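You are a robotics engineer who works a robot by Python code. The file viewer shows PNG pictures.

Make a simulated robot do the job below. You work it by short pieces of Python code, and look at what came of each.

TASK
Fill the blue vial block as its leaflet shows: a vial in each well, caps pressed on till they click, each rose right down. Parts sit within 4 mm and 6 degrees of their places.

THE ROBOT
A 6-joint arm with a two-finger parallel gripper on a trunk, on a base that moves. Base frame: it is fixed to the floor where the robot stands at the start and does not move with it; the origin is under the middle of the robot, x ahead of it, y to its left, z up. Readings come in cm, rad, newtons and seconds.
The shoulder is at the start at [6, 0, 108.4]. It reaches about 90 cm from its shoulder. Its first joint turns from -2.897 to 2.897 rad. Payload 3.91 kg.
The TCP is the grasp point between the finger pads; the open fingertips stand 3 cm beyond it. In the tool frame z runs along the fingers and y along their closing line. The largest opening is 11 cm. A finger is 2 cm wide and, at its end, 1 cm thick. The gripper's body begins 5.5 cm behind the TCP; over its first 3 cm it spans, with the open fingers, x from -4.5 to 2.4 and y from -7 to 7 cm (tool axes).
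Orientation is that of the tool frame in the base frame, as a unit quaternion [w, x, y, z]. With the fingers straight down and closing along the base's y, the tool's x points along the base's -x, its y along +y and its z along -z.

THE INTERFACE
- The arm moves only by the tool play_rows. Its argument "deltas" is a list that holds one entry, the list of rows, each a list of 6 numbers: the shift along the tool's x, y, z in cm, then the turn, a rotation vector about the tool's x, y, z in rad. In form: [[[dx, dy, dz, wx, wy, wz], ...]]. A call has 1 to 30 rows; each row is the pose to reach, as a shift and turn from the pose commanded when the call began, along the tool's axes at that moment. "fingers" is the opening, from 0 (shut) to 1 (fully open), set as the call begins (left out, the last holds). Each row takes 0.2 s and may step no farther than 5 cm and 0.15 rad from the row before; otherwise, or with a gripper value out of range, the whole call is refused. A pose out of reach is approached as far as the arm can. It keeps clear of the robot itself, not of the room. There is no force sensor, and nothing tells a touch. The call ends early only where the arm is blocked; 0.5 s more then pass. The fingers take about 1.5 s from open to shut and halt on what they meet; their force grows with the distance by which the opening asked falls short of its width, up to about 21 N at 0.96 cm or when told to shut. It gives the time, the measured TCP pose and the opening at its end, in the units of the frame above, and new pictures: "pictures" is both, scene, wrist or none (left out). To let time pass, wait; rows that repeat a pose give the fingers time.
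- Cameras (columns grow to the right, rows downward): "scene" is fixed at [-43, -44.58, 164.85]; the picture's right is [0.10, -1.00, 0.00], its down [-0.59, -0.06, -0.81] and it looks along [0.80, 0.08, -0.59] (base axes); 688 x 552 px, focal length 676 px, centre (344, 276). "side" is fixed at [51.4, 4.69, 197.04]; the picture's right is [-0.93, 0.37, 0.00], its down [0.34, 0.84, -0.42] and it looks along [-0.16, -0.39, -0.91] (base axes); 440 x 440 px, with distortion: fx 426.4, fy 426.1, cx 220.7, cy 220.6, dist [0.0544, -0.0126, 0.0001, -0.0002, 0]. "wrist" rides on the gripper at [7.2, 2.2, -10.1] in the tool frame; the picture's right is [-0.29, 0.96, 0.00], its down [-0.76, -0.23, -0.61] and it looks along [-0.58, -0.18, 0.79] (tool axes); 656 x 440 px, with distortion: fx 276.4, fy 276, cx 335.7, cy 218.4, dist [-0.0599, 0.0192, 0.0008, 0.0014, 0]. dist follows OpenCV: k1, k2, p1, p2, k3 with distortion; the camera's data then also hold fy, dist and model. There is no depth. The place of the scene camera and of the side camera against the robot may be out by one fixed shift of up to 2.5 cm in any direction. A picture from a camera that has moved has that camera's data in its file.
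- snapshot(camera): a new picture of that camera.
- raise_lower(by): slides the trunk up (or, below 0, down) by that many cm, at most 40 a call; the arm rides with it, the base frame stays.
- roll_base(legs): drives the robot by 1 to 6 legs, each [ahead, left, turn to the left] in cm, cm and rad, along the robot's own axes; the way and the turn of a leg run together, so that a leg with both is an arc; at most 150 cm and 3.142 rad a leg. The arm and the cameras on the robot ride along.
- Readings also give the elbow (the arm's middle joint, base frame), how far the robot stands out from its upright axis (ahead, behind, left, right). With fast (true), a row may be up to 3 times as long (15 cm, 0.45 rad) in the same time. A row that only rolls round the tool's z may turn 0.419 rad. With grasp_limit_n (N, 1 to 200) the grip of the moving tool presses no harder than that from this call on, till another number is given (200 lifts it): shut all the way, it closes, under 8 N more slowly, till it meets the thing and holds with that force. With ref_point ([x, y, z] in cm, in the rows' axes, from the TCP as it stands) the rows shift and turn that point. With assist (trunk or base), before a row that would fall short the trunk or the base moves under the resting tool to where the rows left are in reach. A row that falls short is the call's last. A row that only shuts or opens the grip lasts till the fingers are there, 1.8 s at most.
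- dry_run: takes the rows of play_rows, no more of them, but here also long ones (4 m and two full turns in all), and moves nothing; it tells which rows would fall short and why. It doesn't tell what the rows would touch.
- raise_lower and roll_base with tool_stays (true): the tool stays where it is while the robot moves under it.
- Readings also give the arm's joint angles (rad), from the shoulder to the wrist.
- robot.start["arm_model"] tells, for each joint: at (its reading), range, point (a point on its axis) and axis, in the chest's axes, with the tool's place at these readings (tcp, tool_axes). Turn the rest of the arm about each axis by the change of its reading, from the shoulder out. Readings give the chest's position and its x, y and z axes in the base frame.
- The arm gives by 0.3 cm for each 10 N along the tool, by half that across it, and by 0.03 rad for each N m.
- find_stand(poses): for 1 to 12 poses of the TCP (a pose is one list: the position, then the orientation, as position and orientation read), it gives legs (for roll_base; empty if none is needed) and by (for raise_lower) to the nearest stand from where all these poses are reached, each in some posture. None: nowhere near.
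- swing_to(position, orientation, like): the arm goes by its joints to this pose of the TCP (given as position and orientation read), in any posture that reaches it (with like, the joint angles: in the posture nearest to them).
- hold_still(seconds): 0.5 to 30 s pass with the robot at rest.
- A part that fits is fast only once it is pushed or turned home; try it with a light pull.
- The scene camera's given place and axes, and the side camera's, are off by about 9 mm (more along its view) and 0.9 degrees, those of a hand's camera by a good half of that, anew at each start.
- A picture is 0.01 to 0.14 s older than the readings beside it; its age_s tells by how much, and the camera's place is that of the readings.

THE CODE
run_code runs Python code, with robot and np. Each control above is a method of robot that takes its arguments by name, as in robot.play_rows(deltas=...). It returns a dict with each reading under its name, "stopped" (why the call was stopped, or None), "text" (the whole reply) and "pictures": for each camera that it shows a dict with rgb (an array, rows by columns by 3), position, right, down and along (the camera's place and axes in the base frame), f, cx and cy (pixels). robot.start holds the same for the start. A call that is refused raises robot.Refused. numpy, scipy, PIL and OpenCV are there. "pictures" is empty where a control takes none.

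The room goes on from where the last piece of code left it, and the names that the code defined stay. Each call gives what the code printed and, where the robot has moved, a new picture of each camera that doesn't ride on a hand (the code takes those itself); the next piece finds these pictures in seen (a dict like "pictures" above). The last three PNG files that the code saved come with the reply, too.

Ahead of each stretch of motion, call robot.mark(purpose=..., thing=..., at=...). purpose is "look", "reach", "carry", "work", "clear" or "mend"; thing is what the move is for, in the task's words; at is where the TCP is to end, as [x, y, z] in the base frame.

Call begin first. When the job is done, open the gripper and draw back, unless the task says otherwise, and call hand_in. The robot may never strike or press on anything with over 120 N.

Request:
begin()

```text
The code runs in /workdir/runs/start0.
time_s: 0.0
position: [39.71, 22.88, 112.36]
orientation: [0.0, 0.0, 1.0, 0.0]
finger_gap: 10.99
joint angles: [-0.595, 0.323, 0.0, 1.487, 0.0, 1.33, 0.595]
elbow: [13.17, 4.95, 143.91]
trunk travel left (down, up): [-52.4, 6.6]
robot x, y, heading: [0.02, -0.03, -0.006]
stands out: [45.1, 29.6, 29.9, 29.6]
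chest position: [0.13, 0.17, 108.24]
chest axes: [[1.0, 0.0, -0.0004], [0.0, 1.0, -0.0009], [0.0004, 0.0009, 1.0]]
at 0 s; pictures: scene, side
```

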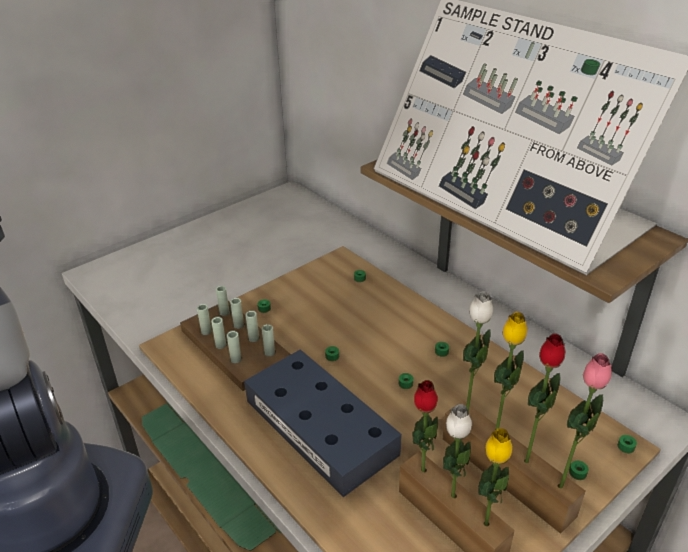

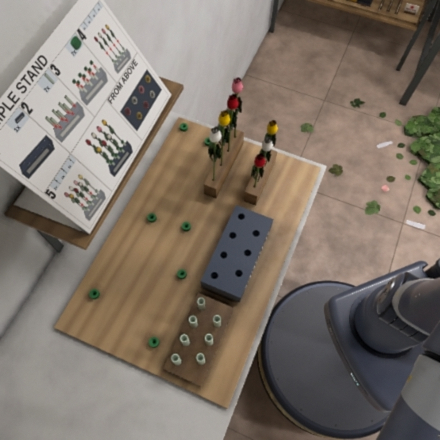

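```python
import numpy as np, cv2
from PIL import Image
print({k:(v if k!='pictures' else None) for k,v in robot.start.items()})
for k,v in robot.start['pictures'].items():
    print(k,{a:b for a,b in v.items() if a!='rgb'})
S=robot.start['pictures']['scene']; D=robot.start['pictures']['side']
def crop(p,box,s,name):
    im=Image.fromarray(p['rgb'] if isinstance(p,dict) else p).crop(box)
    im=im.resize((int(im.width*s),int(im.height*s)),Image.LANCZOS); im.save(name)
crop(S,(360,0,688,290),4,'leaf.png')
crop(D,(0,0,190,250),5,'leaf2.png')
w=robot.snapshot(camera='wrist')
W=w['pictures']['wrist']
print({a:b for a,b in W.items() if a!='rgb'})
crop(W,(0,0,656,440),2,'w.png')
```

```text
{'stopped': None, 'text': 'time_s: 0.0\nposition: [39.71, 22.88, 112.36]\norientation: [0.0, 0.0, 1.0, 0.0]\nfinger_gap: 10.99\njoint angles: [-0.595, 0.323, 0.0, 1.487, 0.0, 1.33, 0.595]\nelbow: [13.17, 4.95, 143.91]\ntrunk travel left (down, up): [-52.4, 6.6]\nrobot x, y, heading: [0.02, -0.03, -0.006]\nstands out: [45.1, 29.6, 29.9, 29.6]\nchest position: [0.13, 0.17, 108.24]\nchest axes: [[1.0, 0.0, -0.0004], [0.0, 1.0, -0.0009], [0.0004, 0.0009, 1.0]]', 'time_s': 0.0, 'position': [39.71, 22.88, 112.36], 'orientation': [0.0, 0.0, 1.0, 0.0], 'finger_gap': 10.99, 'joint angles': [-0.595, 0.323, 0.0, 1.487, 0.0, 1.33, 0.595], 'elbow': [13.17, 4.95, 143.91], 'trunk travel left (down, up)': [-52.4, 6.6], 'robot x, y, heading': [0.02, -0.03, -0.006], 'stands out': [45.1, 29.6, 29.9, 29.6], 'chest position': [0.13, 0.17, 108.24], 'chest axes': [[1.0, 0.0, -0.0004], [0.0, 1.0, -0.0009], [0.0004, 0.0009, 1.0]], 'pictures': None, 'arm_model': {'at': [-0.59428, 0.32358, 0.0, 1.4872, 0.0, 1.33081, 0.59428], 'range': [[-2.86234, 2.86234], [-1.46608, 2.05949], [0.0, 0.0], [0.03491, 2.6529], [-2.86234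, 2.86234], [-2.00713, 2.00713], [-3.00197, 3.00197]], 'point': [[5.97, -0.08, -16.54], [5.96, -0.1, 0.02], [8.83, 1.84, 10.37], [13.18, 4.76, 35.49], [21.24, 10.22, 30.03], [39.63, 22.65, 24.61], [39.64, 22.65, 17.61]], 'axis': [[0.0004, 0.0009, -1.0], [-0.5599, 0.8285, 0.0005], [0.0, 0.0, 0.0], [-0.5599, 0.8285, 0.0005], [0.8049, 0.5441, -0.237], [-0.5599, 0.8285, 0.0005], [0.0004, 0.0008, -1.0]], 'slides': [False, False, False, False, False, False, False], 'tcp': [39.64, 22.66, 4.11], 'tool_axes': [[-1.0, 0.0, -0.0004], [0.0, 1.0, 0.0008], [0.0004, 0.0008, -1.0]]}}
scene {'position': array([-43.  , -44.58, 164.85]), 'right': array([ 0.0976, -0.9952,  0.    ]), 'down': array([-0.5877, -0.0577, -0.807 ]), 'along': array([ 0.8031,  0.0788, -0.5906]), 'f': 675.7, 'cx': 344.0, 'cy': 276.0, 'age_s': 0.084}
wrist {'position': array([ 32.53,  24.97, 122.57]), 'right': array([ 0.2901,  0.957 , -0.0016]), 'down': array([ 0.7607, -0.2295,  0.6072]), 'along': array([ 0.5807, -0.1773, -0.7946]), 'f': 276.4, 'cx': 335.7, 'cy': 218.4, 'fy': 276.0, 'dist': array([-0.0599,  0.0192,  0.0008,  0.0014,  0.    ]), 'model': 'radial', 'age_s': 0.029}
side {'position': array([ 51.4 ,   4.69, 197.04]), 'right': array([-0.9291,  0.3699,  0.    ]), 'down': array([ 0.3358,  0.8435, -0.4193]), 'along': array([-0.1551, -0.3896, -0.9078]), 'f': 426.4, 'cx': 220.7, 'cy': 220.6, 'fy': 426.1, 'dist': array([ 0.0544, -0.0126,  0.0001, -0.0002,  0.    ]), 'model': 'radial', 'age_s': 0.048}
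{'position': array([ 32.53,  24.97, 122.57]), 'right': array([ 0.2901,  0.957 , -0.0016]), 'down': array([ 0.7607, -0.2295,  0.6072]), 'along': array([ 0.5807, -0.1773, -0.7946]), 'f': 276.4, 'cx': 335.7, 'cy': 218.4, 'fy': 276.0, 'dist': array([-0.0599,  0.0192,  0.0008,  0.0014,  0.    ]), 'model': 'radial', 'age_s': 0.029}
at 0 s; pictures: leaf.png, leaf2.png, w.png
```

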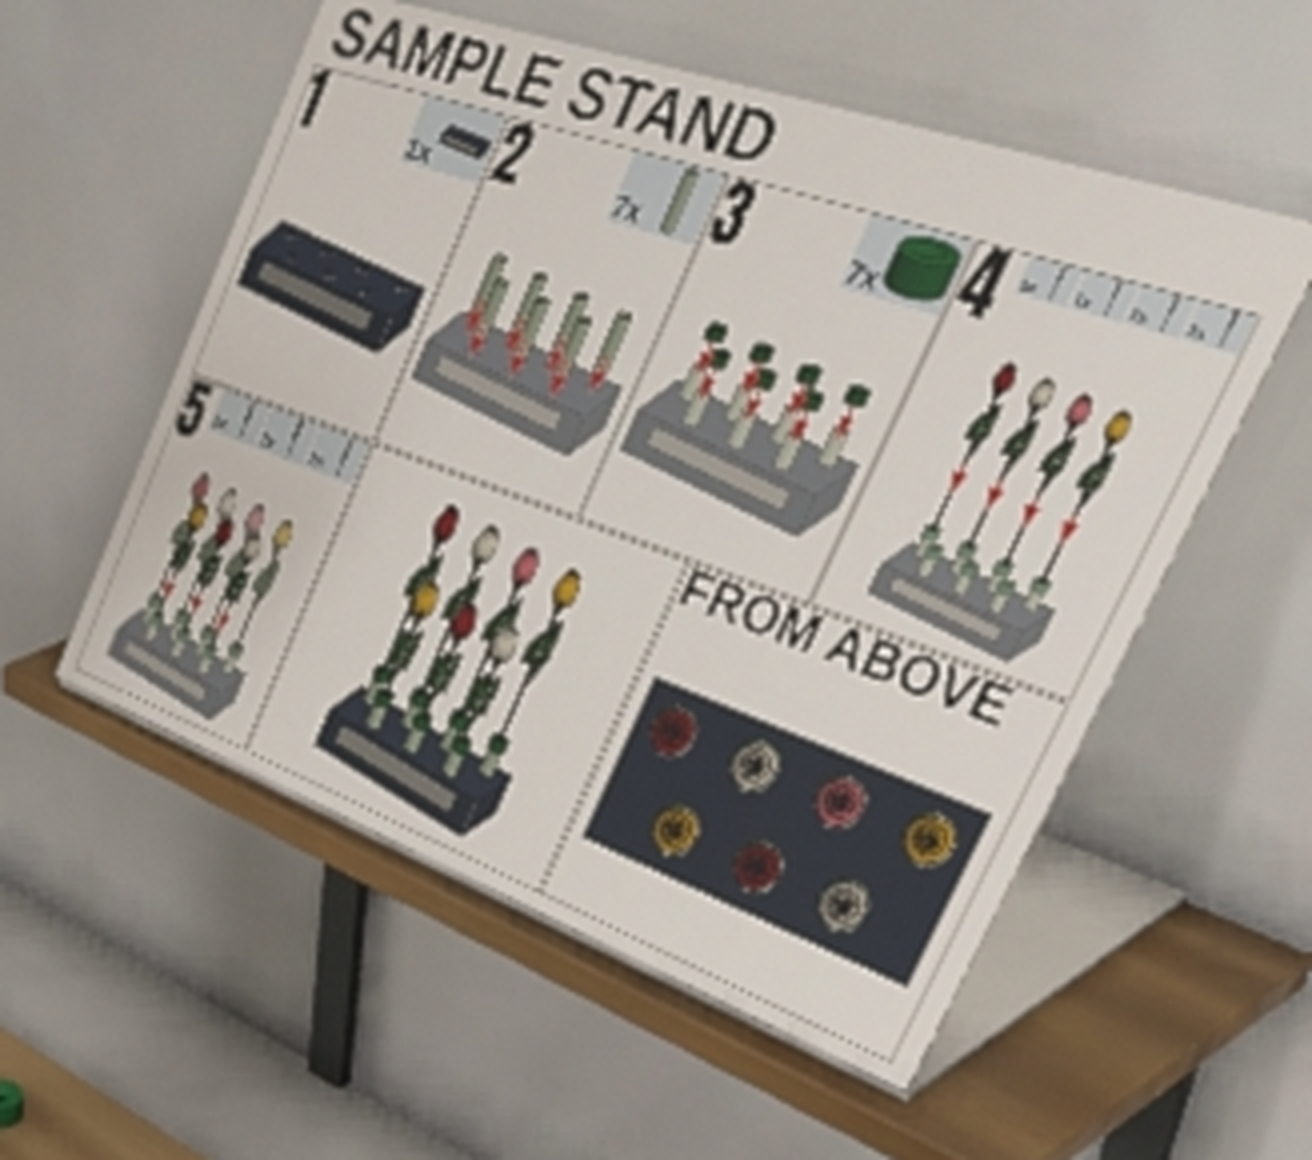

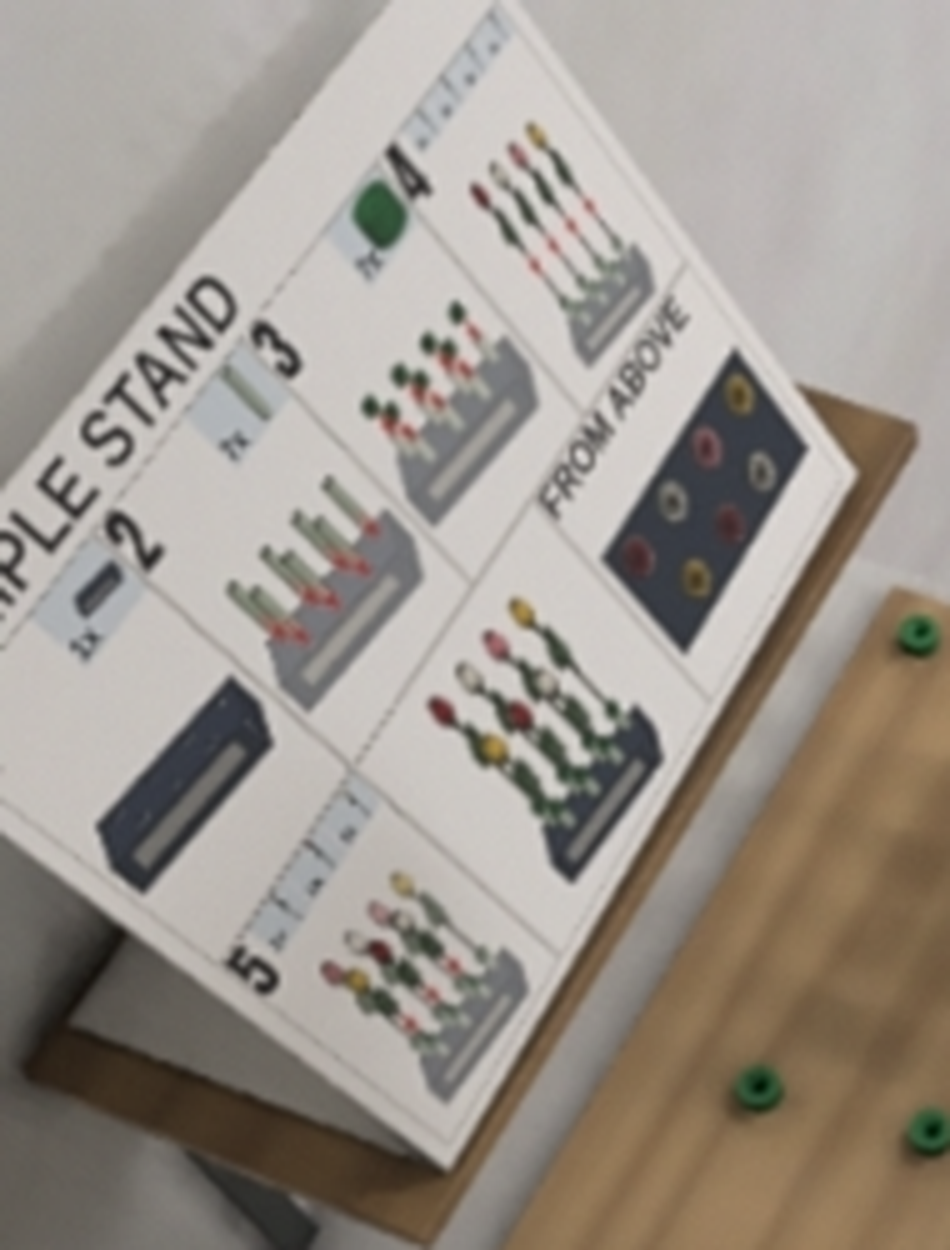

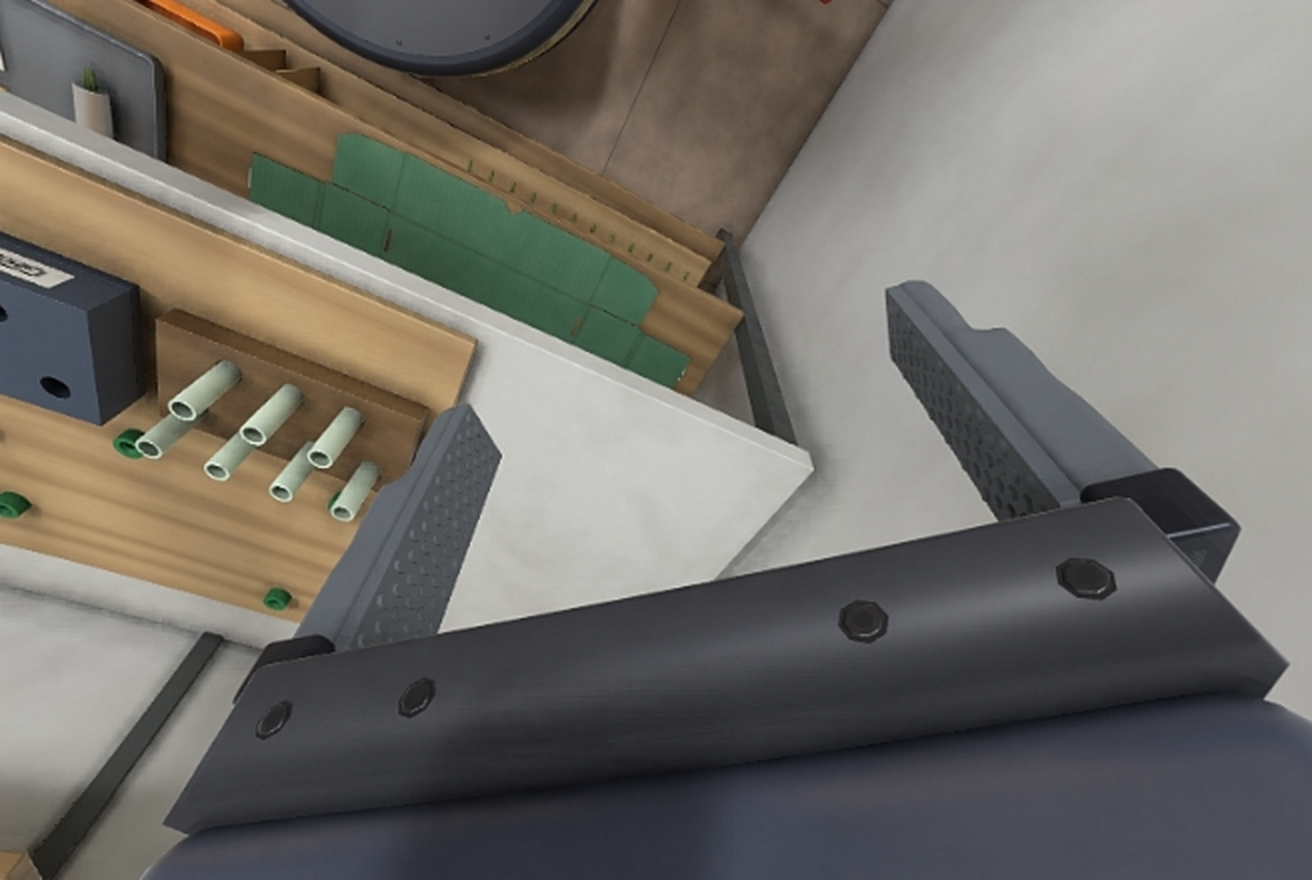

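```python
def snap(cam,n=1):
    ps=[robot.snapshot(camera=cam)['pictures'][cam] for i in range(n)]
    p=dict(ps[0]); p['rgb']=np.mean([q['rgb'].astype(float) for q in ps],0).round().astype(np.uint8)
    return p
S0=snap('scene',6); D0=snap('side',6); W0=snap('wrist',4)
print(np.abs(S0['rgb'].astype(int)-S['rgb']).mean())
def cropg(p,box,s,name,step=10,pts=None):
    from PIL import ImageDraw
    im=Image.fromarray(p['rgb'] if isinstance(p,dict) else p).crop(box)
    im=im.resize((int(im.width*s),int(im.height*s)),Image.BICUBIC)
    d=ImageDraw.Draw(im)
    if step:
        for x in range(int(np.ceil(box[0]/step))*step,box[2],step):
            X=(x-box[0]+.5)*s; d.line([X,0,X,8],fill='yellow'); d.text((X+2,8),str(x),fill='yellow')
        for y in range(int(np.ceil(box[1]/step))*step,box[3],step):
            Y=(y-box[1]+.5)*s; d.line([0,Y,8,Y],fill='yellow'); d.text((10,Y-4),str(y),fill='yellow')
    if pts is not None:
        for q in pts:
            X=(q[0]-box[0]+.5)*s;Y=(q[1]-box[1]+.5)*s
            d.ellipse([X-1.5,Y-1.5,X+1.5,Y+1.5],fill='red')
    if name: im.save(name)
    return im
cropg(S0,(170,260,430,500),5,'a.png',20)
cropg(S0,(380,280,660,552),4.5,'b.png',20)
cropg(D0,(130,190,290,400),6,'c.png',20)
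```

```text
0.6238273789461858
at 0 s; pictures: a.png, b.png, c.png
```

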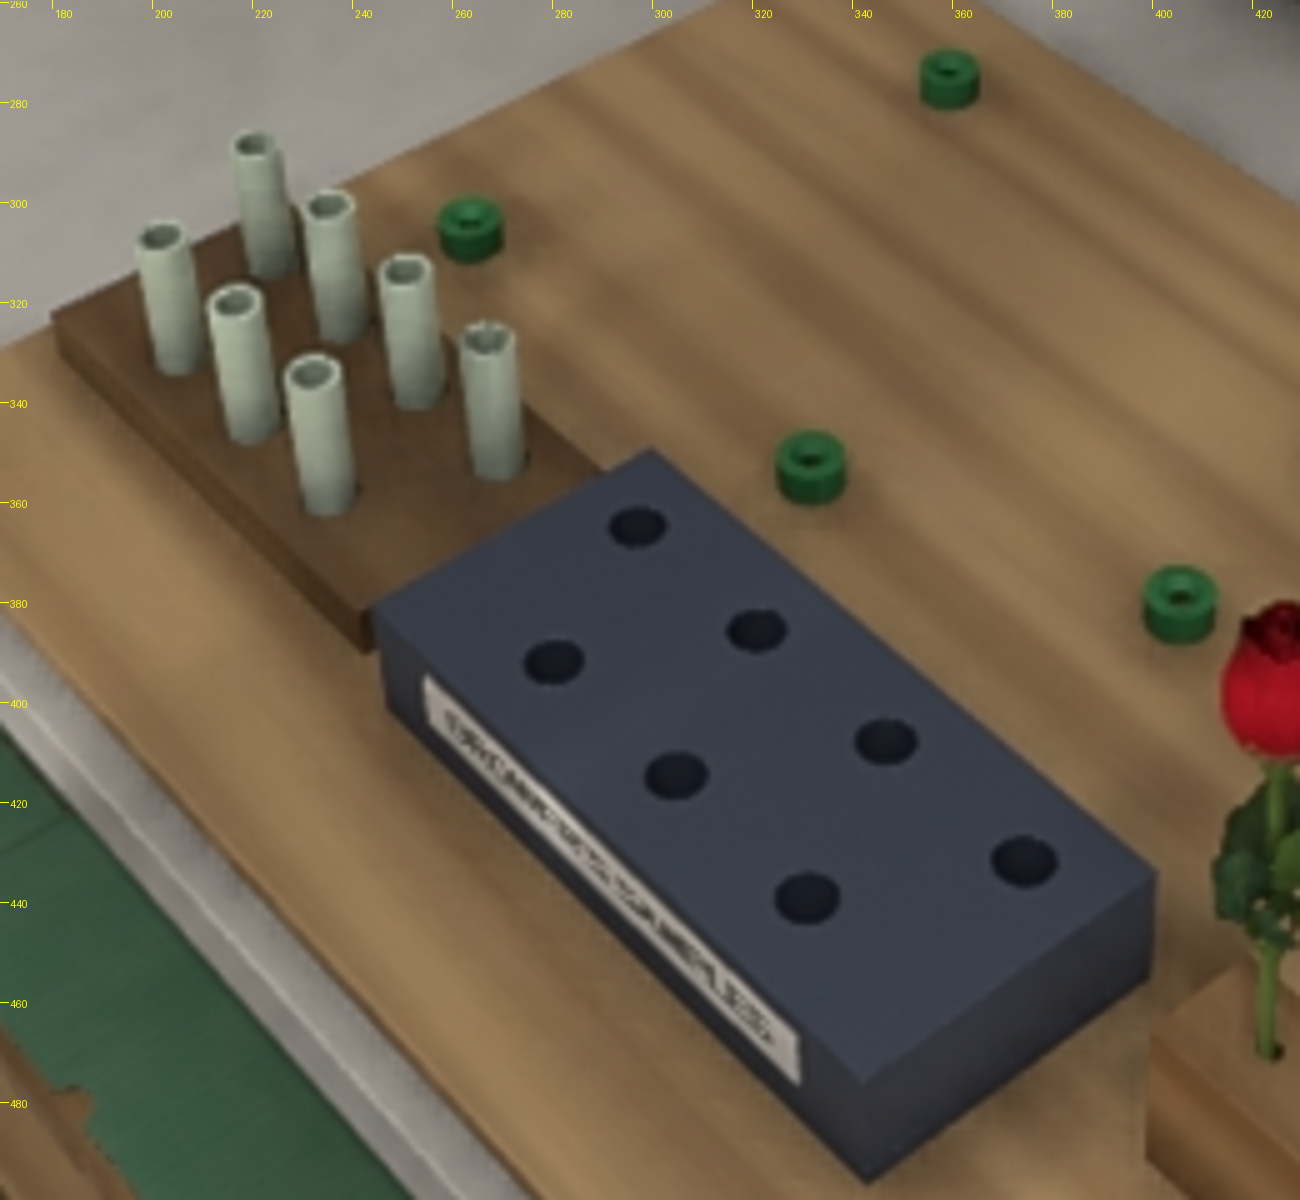

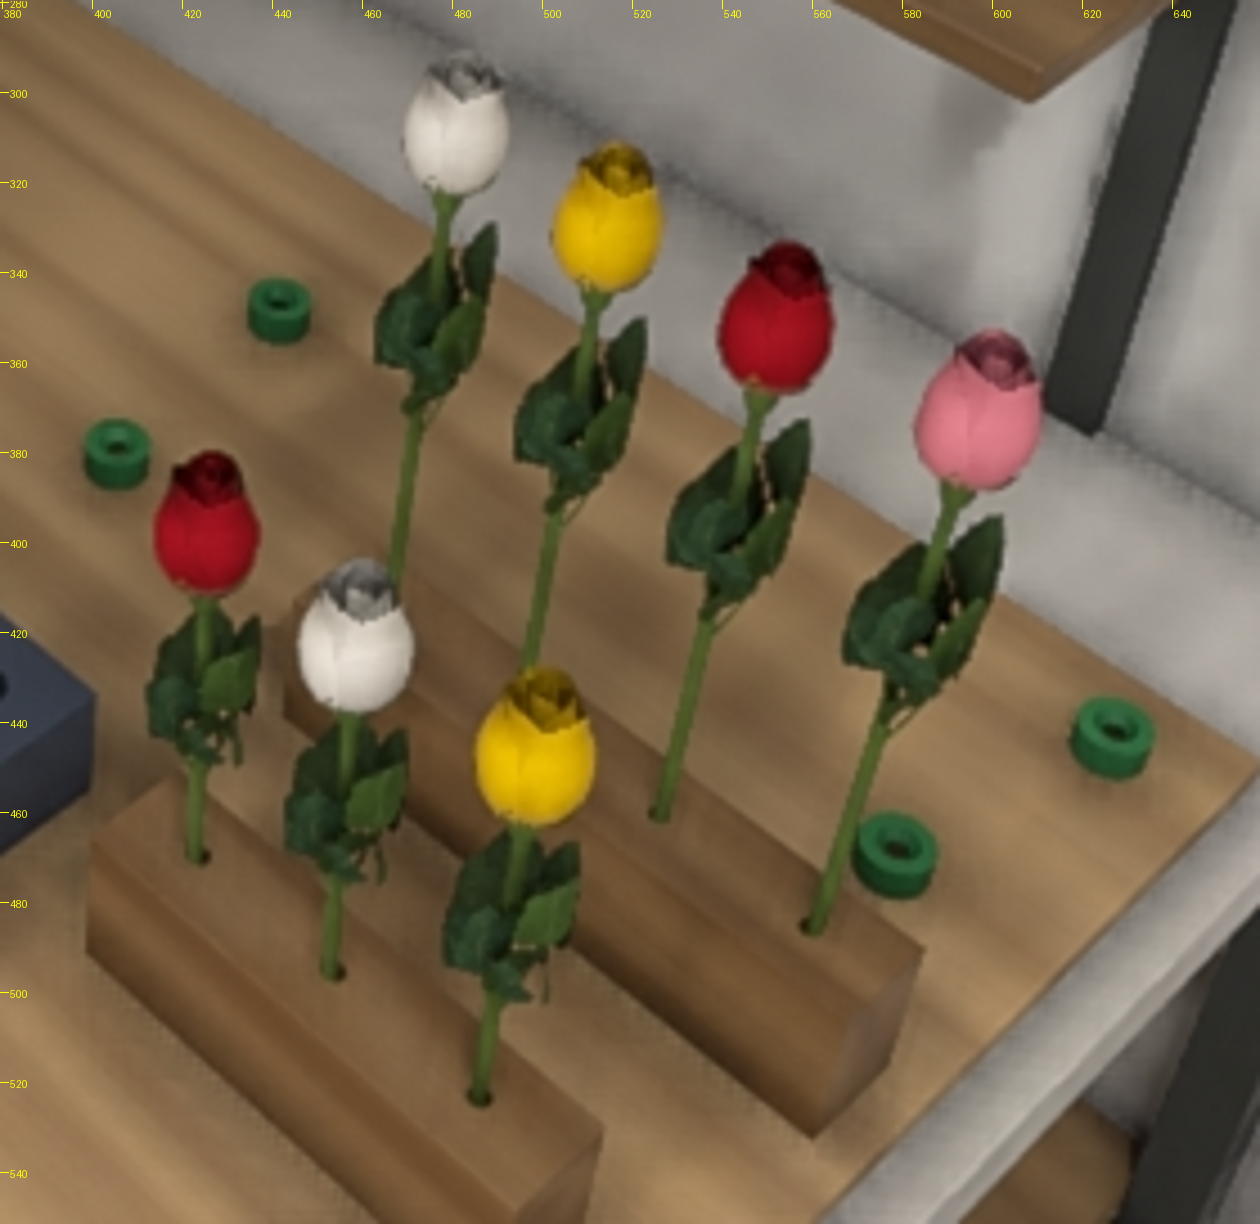

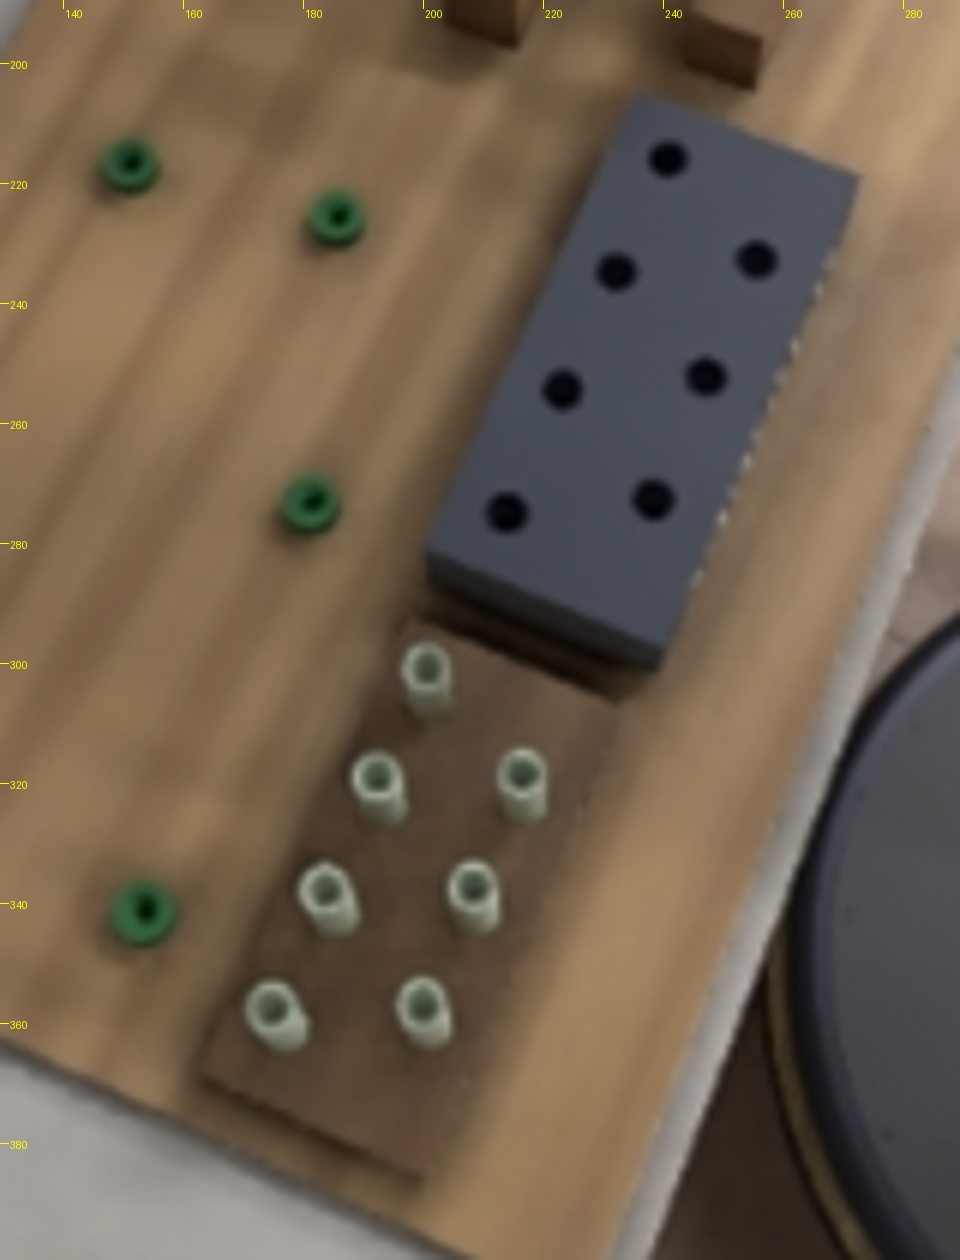

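```python
from scipy.spatial.transform import Rotation as Rot
from scipy.optimize import least_squares
def camR(p): return np.array([p['right'],p['down'],p['along']],float)
def Kd(p):
    K=np.array([[p['f'],0,p['cx']],[0,p.get('fy',p['f']),p['cy']],[0,0,1.]])
    return K,np.array(p.get('dist',np.zeros(5)),float)
def proj(p,X):
    X=np.atleast_2d(np.array(X,float)); c=(X-p['position'])@camR(p).T
    K,d=Kd(p); x=c[:,0]/c[:,2]; y=c[:,1]/c[:,2]; r2=x*x+y*y
    k=1+d[0]*r2+d[1]*r2*r2+d[4]*r2**3
    xd=x*k+2*d[2]*x*y+d[3]*(r2+2*x*x); yd=y*k+d[2]*(r2+2*y*y)+2*d[3]*x*y
    return np.c_[K[0,0]*xd+K[0,2],K[1,1]*yd+K[1,2]]
def ray(p,uv):
    K,d=Kd(p); uv=np.array(uv,float).reshape(-1,1,2)
    n=cv2.undistortPointsIter(uv,K,d,None,None,(cv2.TERM_CRITERIA_COUNT|cv2.TERM_CRITERIA_EPS,50,1e-9)).reshape(-1,2)
    v=np.c_[n,np.ones(len(n))]@camR(p); return v/np.linalg.norm(v,axis=1)[:,None]
def onz(p,uv,z):
    v=ray(p,uv); t=(z-p['position'][2])/v[:,2]; return p['position']+v*t[:,None]
def tri(obs):
    A=np.zeros((3,3));b=np.zeros(3)
    for p,uv in obs:
        v=ray(p,uv)[0]; M=np.eye(3)-np.outer(v,v); A+=M;b+=M@p['position']
    X=np.linalg.solve(A,b); return X,[np.round(proj(p,X)[0]-uv,1) for p,uv in obs]
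def un(box0,s,pts): return np.array(pts,float)/s+np.array(box0)-.5
np.set_printoptions(precision=2,suppress=True,linewidth=160)
sw=un((170,260),5,[(638,526),(757,630),(886,741),(1024,861),(554,662),(676,775),(807,898)])
dw=un((130,190),6,[(507,512),(562,389),(616,272),(667,159),(653,499),(706,377),(756,259)])
sv=un((170,260),5,[(255,145),(328,205),(405,270),(487,338),(163,236),(234,301),(313,373)])
dv=un((130,190),6,[(272,1007),(325,889),(376,777),(427,667),(422,1004),(473,886),(522,774)])
for a,b in zip(sw,dw): print('well',*tri([(S0,a),(D0,b)]))
for a,b in zip(sv,dv): print('vial',*tri([(S0,a),(D0,b)]))
cropg(W0,(0,100,220,330),6,'a.png',20)
cropg(D0,(165,60,300,215),8,'b.png',10)
```

```text
well [ 39.87 -28.69  84.77] [array([ 1.6, -0.6]), array([0.7, 0.7])]
well [ 35.34 -33.32  84.8 ] [array([ 1.4, -0.6]), array([0.6, 0.6])]
well [ 30.79 -37.92  84.85] [array([ 0.9, -0.4]), array([0.4, 0.4])]
well [ 26.26 -42.54  84.91] [array([ 0.7, -0.3]), array([0.3, 0.3])]
well [ 33.43 -26.88  84.61] [array([ 1.4, -0.5]), array([0.6, 0.6])]
well [ 28.88 -31.49  84.7 ] [array([ 1. , -0.4]), array([0.4, 0.4])]
well [ 24.32 -36.13  84.76] [array([ 0.9, -0.3]), array([0.4, 0.4])]
vial [ 56.59 -11.72  87.23] [array([ 2.6, -0.8]), array([1.5, 1.5])]
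vial [ 53.03 -15.34  87.39] [array([ 2.4, -0.8]), array([1.3, 1.4])]
vial [ 49.5  -18.94  87.43] [array([ 2.2, -0.8]), array([1.2, 1.2])]
vial [ 45.87 -22.58  87.58] [array([ 1.9, -0.7]), array([0.9, 1. ])]
vial [50.88 -9.63 87.16] [array([ 2.3, -0.7]), array([1.3, 1.3])]
vial [ 47.27 -13.21  87.35] [array([ 2.3, -0.7]), array([1.2, 1.2])]
vial [ 43.71 -16.84  87.33] [array([ 1.9, -0.6]), array([1., 1.])]
at 0 s; pictures: a.png, b.png
```

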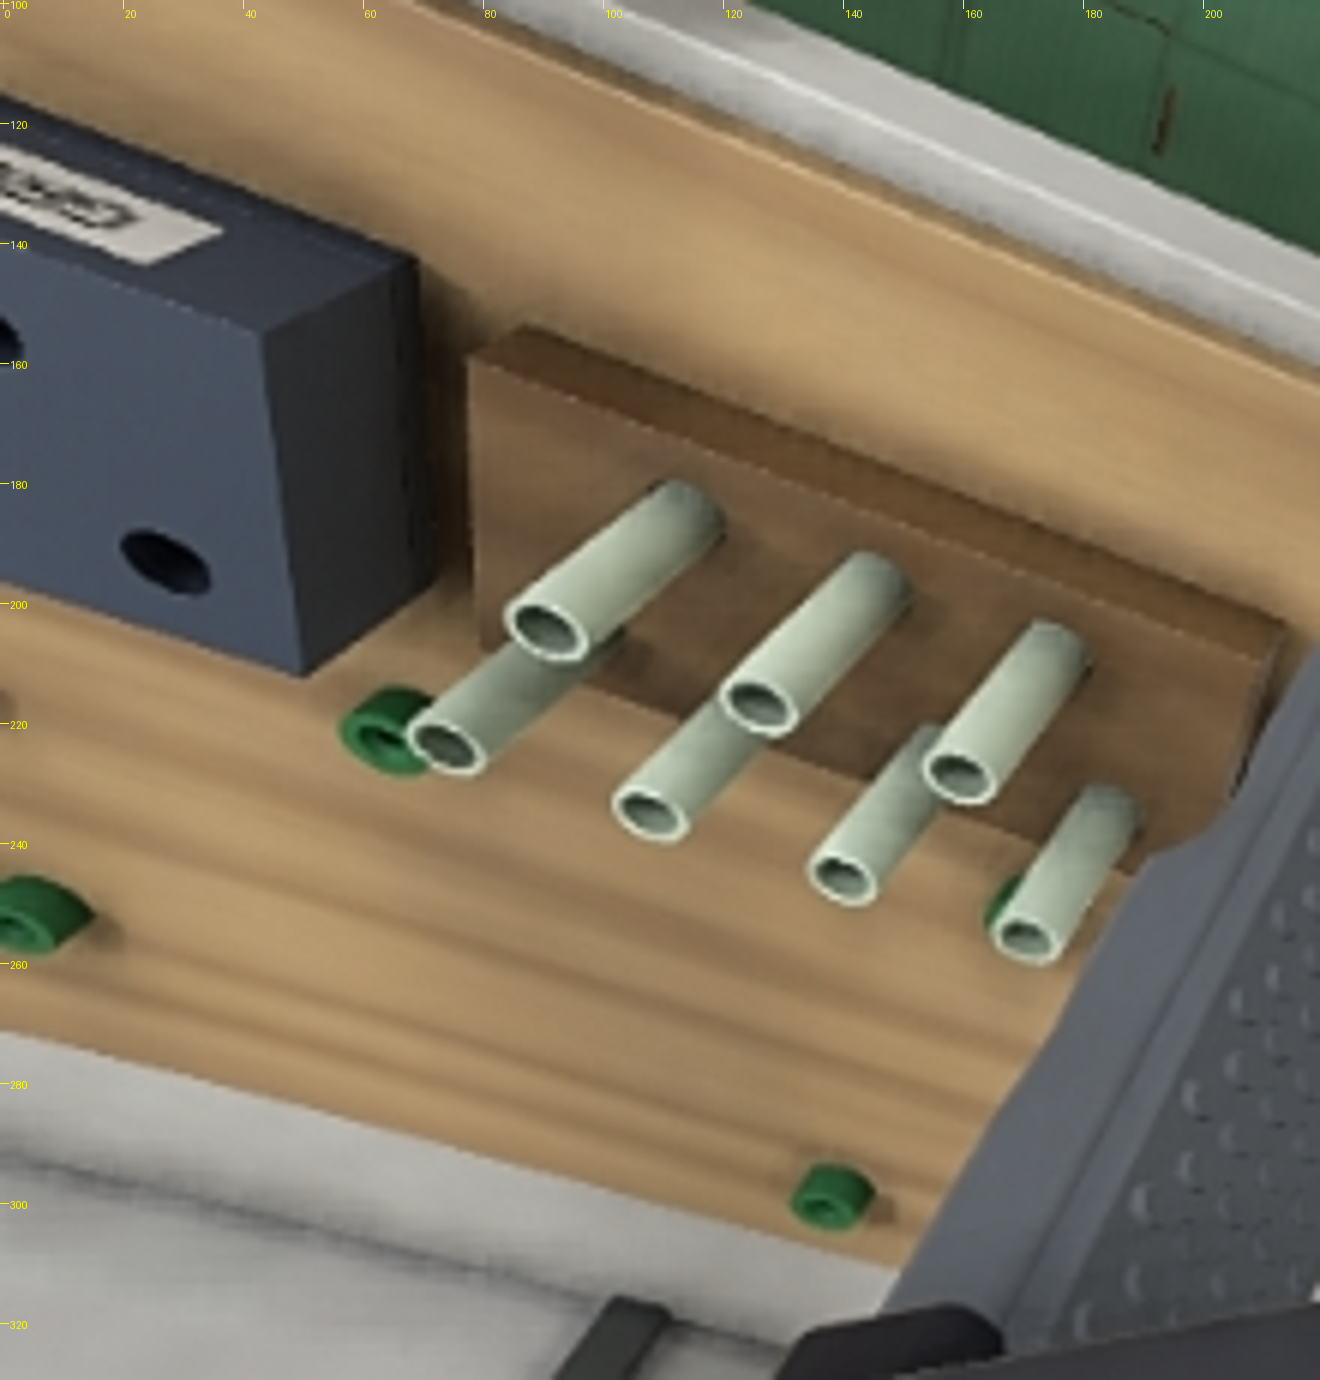

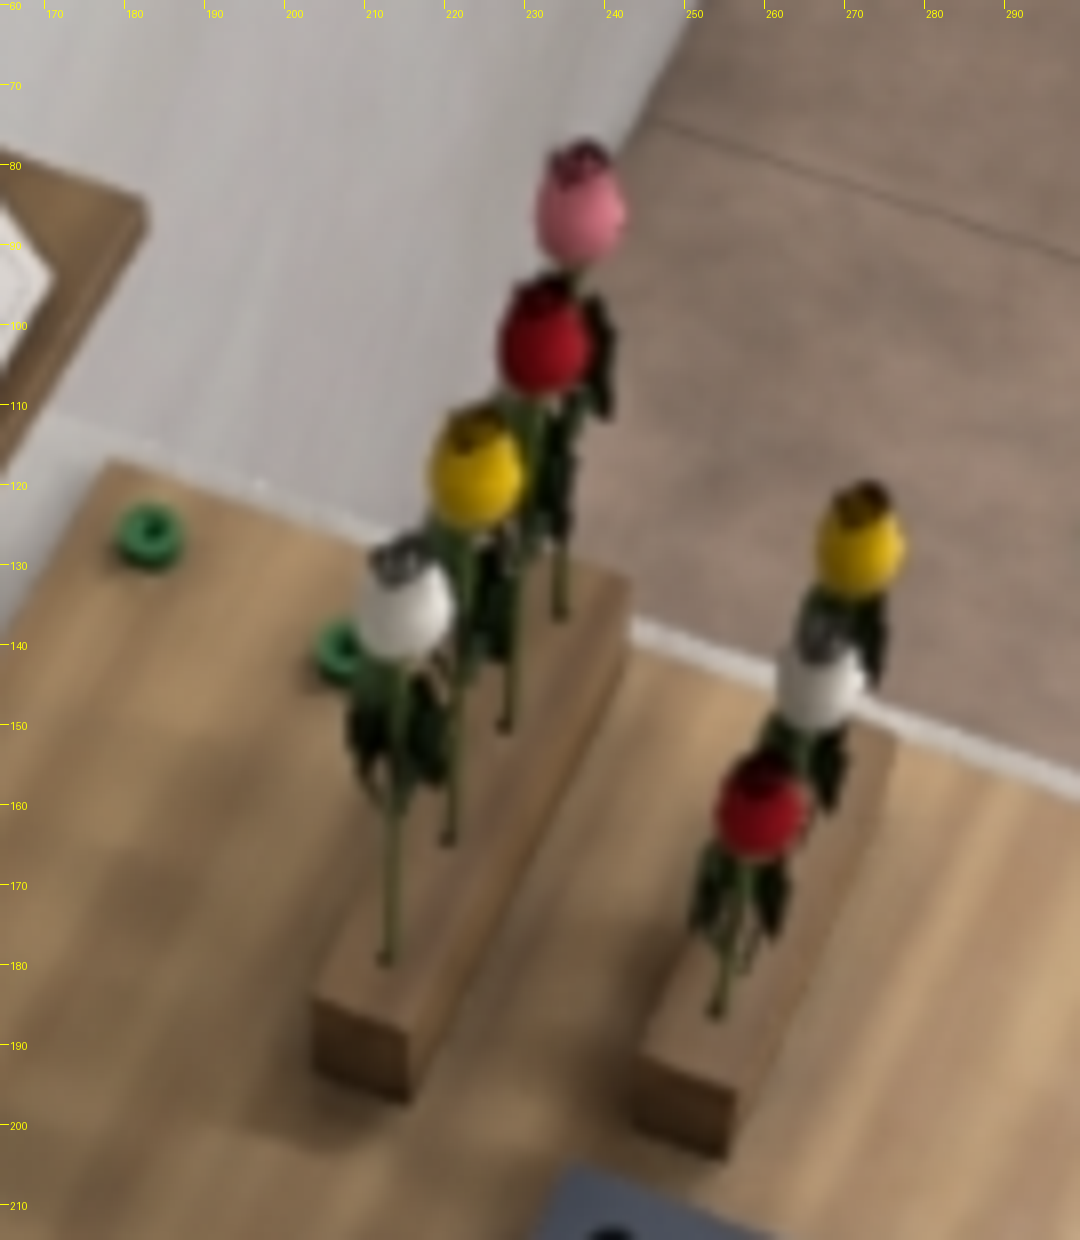

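```python
OBS=[]  # (cam key, point name, uv, sigma)
def add(cam,names,uvs,sig=0.3):
    for n,u in zip(names,uvs): OBS.append((cam,n,np.array(u,float),sig))
wn=[f'w{i}' for i in range(7)]; vn=[f'v{i}' for i in range(7)]
add('S',wn,sw);add('D',wn,dw);add('S',vn,sv);add('D',vn,dv)
add('S',['bBL','bFL','bFR','bBR','gFL','gFR','gBR'],un((170,260),5,[(651,448),(375,607),(862,1079),(1156,873),(388,709),(867,1183),(1150,975)]),0.6)
add('S',['c1','c2','c3','c4'],un((170,260),5,[(949,70),(470,218),(811,455),(1180,592)]),0.5)
add('S',['c5','c6','c7'],un((380,280),4.5,[(279,301),(896,843),(1113,726)]),0.5)
add('S',['h4','h5','h6','h2','h3'],un((380,280),4.5,[(198,856),(333,972),(480,1098),(660,814),(812,927)]),0.5)
add('S',[f'r{i}' for i in range(7)],un((380,280),4.5,[(456,132),(607,228),(776,325),(978,420),(206,532),(356,648),(535,760)]),0.8)
add('D',['bBR','bFR','bFL','bBL'],un((130,190),6,[(640,90),(860,177),(662,645),(425,548)]),0.6)
add('D',['c5','c4','c3','c2'],un((130,190),6,[(131,162),(338,215),(312,501),(145,909)]),0.6)
add('D',['c7','c6','h0','h1','h2','h3','h4'],un((165,60),8,[(151,530),(345,648),(385,960),(447,838),(503,725),(560,615),(716,1012)]),0.5)
add('D',[f'r{i}' for i in range(7)],un((165,60),8,[(403,607),(476,478),(544,345),(581,213),(761,812),(820,683),(860,548)]),0.8)
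add('W0',vn+['w0'],un((0,100),6,[(1026,936),(842,875),(649,811),(446,744),(959,774),(758,704),(546,628),(166,562)]),0.3)
add('W0',['bFL','bBL','gFL','c1','c3'],un((0,100),6,[(261,335),(303,678),(416,260),(826,1205),(388,733)]),0.6)
CAM={'S':S0,'D':D0,'W0':W0}
def q2R(q): return Rot.from_quat([q[1],q[2],q[3],q[0]]).as_matrix()
W0['R']=q2R(robot.start['orientation']); W0['p']=np.array(robot.start['position'])
def corr(p,d):
    q=dict(p); R=camR(p)
    q['position']=p['position']+R.T@d[:3]
    R2=Rot.from_rotvec(d[3:6]).as_matrix().T@R
    q['right'],q['down'],q['along']=R2; return q
def zgroup(n):
    if n[0] in 'wb': return 'zb'
    if n[0]=='v': return 'zv'
    if n[0]=='c': return 'zc'
    if n[0]=='g': return 'zg'
    if n[0]=='h': return 'zh'
    return n
def BA(init=None,verbose=True):
    names=sorted({o[1] for o in OBS}); zg=sorted({zgroup(n) for n in names})
    z0={'zb':85,'zv':87.4,'zc':81,'zg':80,'zh':85}
    P0={}
    for n in names:
        ob=[(CAM[c],u) for c,m,u,s in OBS if m==n]
        P0[n]=tri(ob)[0] if len(ob)>1 else onz(ob[0][0],ob[0][1],z0[zgroup(n)])[0]
    x0=np.r_[np.zeros(21),np.concatenate([P0[n][:2] for n in names]),[np.mean([P0[n][2] for n in names if zgroup(n)==g]) for g in zg]]
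    def unpack(x):
        cams={}
        for k,p in CAM.items():
            if k[0]=='S': q=corr(p,x[0:6]); q['position']=q['position']+x[18:21]
            elif k[0]=='D': q=corr(p,x[6:12]); q['position']=q['position']+x[18:21]
            else: q=corr(p,x[12:18])
            cams[k]=q
        Z=dict(zip(zg,x[21+2*len(names):]))
        P={n:np.r_[x[21+2*i:23+2*i],Z[zgroup(n)]] for i,n in enumerate(names)}
        return cams,P
    byc={k:[o for o in OBS if o[0]==k] for k in CAM}
    def res(x):
        cams,P=unpack(x); r=[]
        for k,ob in byc.items():
            if ob: r.append(((proj(cams[k],[P[o[1]] for o in ob])-np.array([o[2] for o in ob]))/np.array([o[3] for o in ob])[:,None]).ravel())
        pr=np.array([.5,.5,.8,.009,.009,.009]*2+[.3,.3,.4,.005,.005,.005]+[1.3]*3)
        r.append(x[:21]/pr)
        for a in ('FL','FR','BR'): r.append((P['g'+a][:2]-P['b'+a][:2])/.1)
        return np.concatenate(r)
    s=least_squares(res,x0,loss='soft_l1',f_scale=2)
    cams,P=unpack(s.x)
    cov=np.linalg.inv(s.jac.T@s.jac)
    if verbose:
        print('rms',np.sqrt(np.mean(s.fun**2)));print(s.x[:21].round(3).tolist()); print(np.sqrt(np.diag(cov))[:23].round(3).tolist())
    return cams,P,s.x
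cams,P,xb=BA()
for n in P: print(n,P[n])
```

```text
rms 0.37831116806912835
[-0.031, -0.081, 0.052, 0.001, 0.001, 0.021, -0.014, -0.066, -0.065, -0.0, 0.007, -0.005, -0.001, -0.039, 0.031, 0.001, 0.007, 0.002, 0.374, -0.089, 0.729]
[0.436, 0.458, 0.653, 0.003, 0.004, 0.003, 0.45, 0.441, 0.633, 0.004, 0.005, 0.005, 0.294, 0.295, 0.388, 0.003, 0.005, 0.004, 0.663, 0.645, 0.707, 0.462, 0.553]
bBL [ 43.62 -28.32  86.47]
bBR [ 25.86 -46.07  86.47]
bFL [ 35.47 -20.2   86.47]
bFR [ 17.76 -37.92  86.47]
c1 [ 71.52 -36.83  82.78]
c2 [ 60.38 -18.58  82.78]
c3 [ 47.46 -33.38  82.78]
c4 [ 41.47 -46.76  82.78]
c5 [ 49.99 -53.19  82.78]
c6 [ 24.61 -72.65  82.78]
c7 [ 30.09 -80.97  82.78]
gBR [ 25.91 -46.06  81.57]
gFL [ 35.48 -20.2   81.57]
gFR [ 17.79 -37.95  81.57]
h0 [ 29.39 -55.88  87.47]
h1 [ 25.28 -60.    87.47]
h2 [ 21.4  -63.9   87.47]
h3 [ 17.42 -67.92  87.47]
h4 [ 18.74 -49.36  87.47]
h5 [ 14.76 -53.36  87.47]
h6 [ 10.76 -57.39  87.47]
r0 [ 28.58 -55.91 108.9 ]
r1 [ 24.55 -59.83 108.84]
r2 [ 20.55 -63.85 109.04]
r3 [ 17.28 -68.53 108.97]
r4 [ 18.7  -48.82 101.88]
r5 [ 14.75 -52.85 101.78]
r6 [ 11.2  -57.33 101.81]
v0 [ 56.25 -11.7   89.3 ]
v1 [ 52.73 -15.28  89.3 ]
v2 [ 49.19 -18.85  89.3 ]
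v3 [ 45.64 -22.43  89.3 ]
v4 [50.61 -9.6  89.3 ]
v5 [ 47.06 -13.15  89.3 ]
v6 [ 43.49 -16.73  89.3 ]
w0 [ 39.63 -28.46  86.47]
w1 [ 35.09 -32.99  86.47]
w2 [ 30.55 -37.56  86.47]
w3 [ 26.01 -42.11  86.47]
w4 [ 33.21 -26.6   86.47]
w5 [ 28.68 -31.16  86.47]
w6 [ 24.12 -35.72  86.47]
at 0 s; pictures: none, as the robot has not moved
```

```python
Sx,Dx=cams['S'],cams['D']
A_=np.array([-1,-1,0])/2**.5; B_=np.array([1,-1,0])/2**.5; Z_=np.array([0,0,1.])
def ab(X): X=np.array(X,float); return np.stack([X@A_,X@B_,X@Z_],-1)
def xyz(a,b,z): return a*A_+b*B_+z*Z_
for n,s,d in [('shelf FR',un((360,0),4,[(1000,1180)])[0]*0+(609,297),(183,86)),('shelf FL',(361,167),(85,247)),('leaf BL',(374,171),(89,233)),('leaf BR',(586,273),(171,94)),('board BL',(343,246),(55,328)),('board FL',(140,346),(225,407)),('board BR',(659,449),(178,117))]:
    X,e=tri([(Sx,np.array(s)),(Dx,np.array(d))]); print(n,X,ab(X),e)
print('table corner',ab(onz(Sx,[(62,273),(289,182)],80.5)))
for n in P: print(n,ab(P[n]))
for n in ['c1','c5','c6','c7','c4','v0']:
    print(n,robot.find_stand(poses=[list(P[n]+[0,0,2])+[0,0,1,0]])['text'])
cropg(S0,(0,180,200,552),3,'a.png',20)
cropg(D0,(220,200,440,440),4,'b.png',20)
```

```text
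shelf FR [ 30.96 -72.86 109.9 ] [ 29.63  73.41 109.9 ] [array([ 0.4, -0.2]), array([0.1, 0.2])]
shelf FL [ 66.07 -37.6  110.24] [-20.13  73.3  110.24] [array([ 0.2, -0.1]), array([0.1, 0.1])]
leaf BL [ 64.33 -40.17 110.53] [-17.09  73.89 110.53] [array([ 1.1, -0.7]), array([0.6, 0.8])]
leaf BR [ 34.97 -70.54 110.89] [ 25.15  74.6  110.89] [array([ 0.7, -0.4]), array([0.2, 0.4])]
board BL [ 83.81 -32.11  81.22] [-36.56  81.96  81.22] [array([-0.9,  0.5]), array([-0.6, -0.7])]
board FL [48.73  2.89 80.7 ] [-36.5   32.42  80.7 ] [array([ 0.7, -0.2]), array([0.4, 0.4])]
board BR [ 30.23 -86.24  81.16] [39.61 82.35 81.16] [array([0.1, 0. ]), array([0., 0.])]
table corner [[-69.89  30.35  80.5 ]
 [-70.3   91.93  80.5 ]]
bBL [-10.82  50.87  86.47]
bBR [14.29 50.86 86.47]
bFL [-10.8   39.37  86.47]
bFR [14.26 39.37 86.47]
c1 [-24.53  76.61  82.78]
c2 [-29.56  55.83  82.78]
c3 [-9.96 57.16 82.78]
c4 [ 3.74 62.39 82.78]
c5 [ 2.26 72.96 82.78]
c6 [33.97 68.77 82.78]
c7 [35.98 78.53 82.78]
gBR [14.25 50.89 81.57]
gFL [-10.8   39.37  81.57]
gFR [14.25 39.41 81.57]
h0 [18.73 60.3  87.47]
h1 [24.55 60.3  87.47]
h2 [30.06 60.31 87.47]
h3 [35.71 60.34 87.47]
h4 [21.65 48.16 87.47]
h5 [27.29 48.17 87.47]
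h6 [32.97 48.19 87.47]
r0 [ 19.33  59.74 108.9 ]
r1 [ 24.94  59.67 108.84]
r2 [ 30.62  59.68 109.04]
r3 [ 36.24  60.68 108.97]
r4 [ 21.3   47.74 101.88]
r5 [ 26.94  47.8  101.78]
r6 [ 32.62  48.45 101.81]
v0 [-31.5   48.05  89.3 ]
v1 [-26.48  48.09  89.3 ]
v2 [-21.45  48.11  89.3 ]
v3 [-16.41  48.14  89.3 ]
v4 [-29.    42.58  89.3 ]
v5 [-23.98  42.57  89.3 ]
v6 [-18.92  42.58  89.3 ]
w0 [-7.9  48.14 86.47]
w1 [-1.48 48.14 86.47]
w2 [ 4.96 48.16 86.47]
w3 [11.39 48.17 86.47]
w4 [-4.68 42.29 86.47]
w5 [ 1.75 42.31 86.47]
w6 [ 8.2  42.32 86.47]
c1 legs: None
by: None
c5 legs: None
by: None
c6 legs: [[-30.0, -75.0, 0.0]]
by: 0.0
c7 legs: [[-30.0, -75.0, 0.0]]
by: 0.0
c4 legs: []
by: 0.0
v0 legs: []
by: 0.0
at 0 s; pictures: scene, side, a.png, b.png
```

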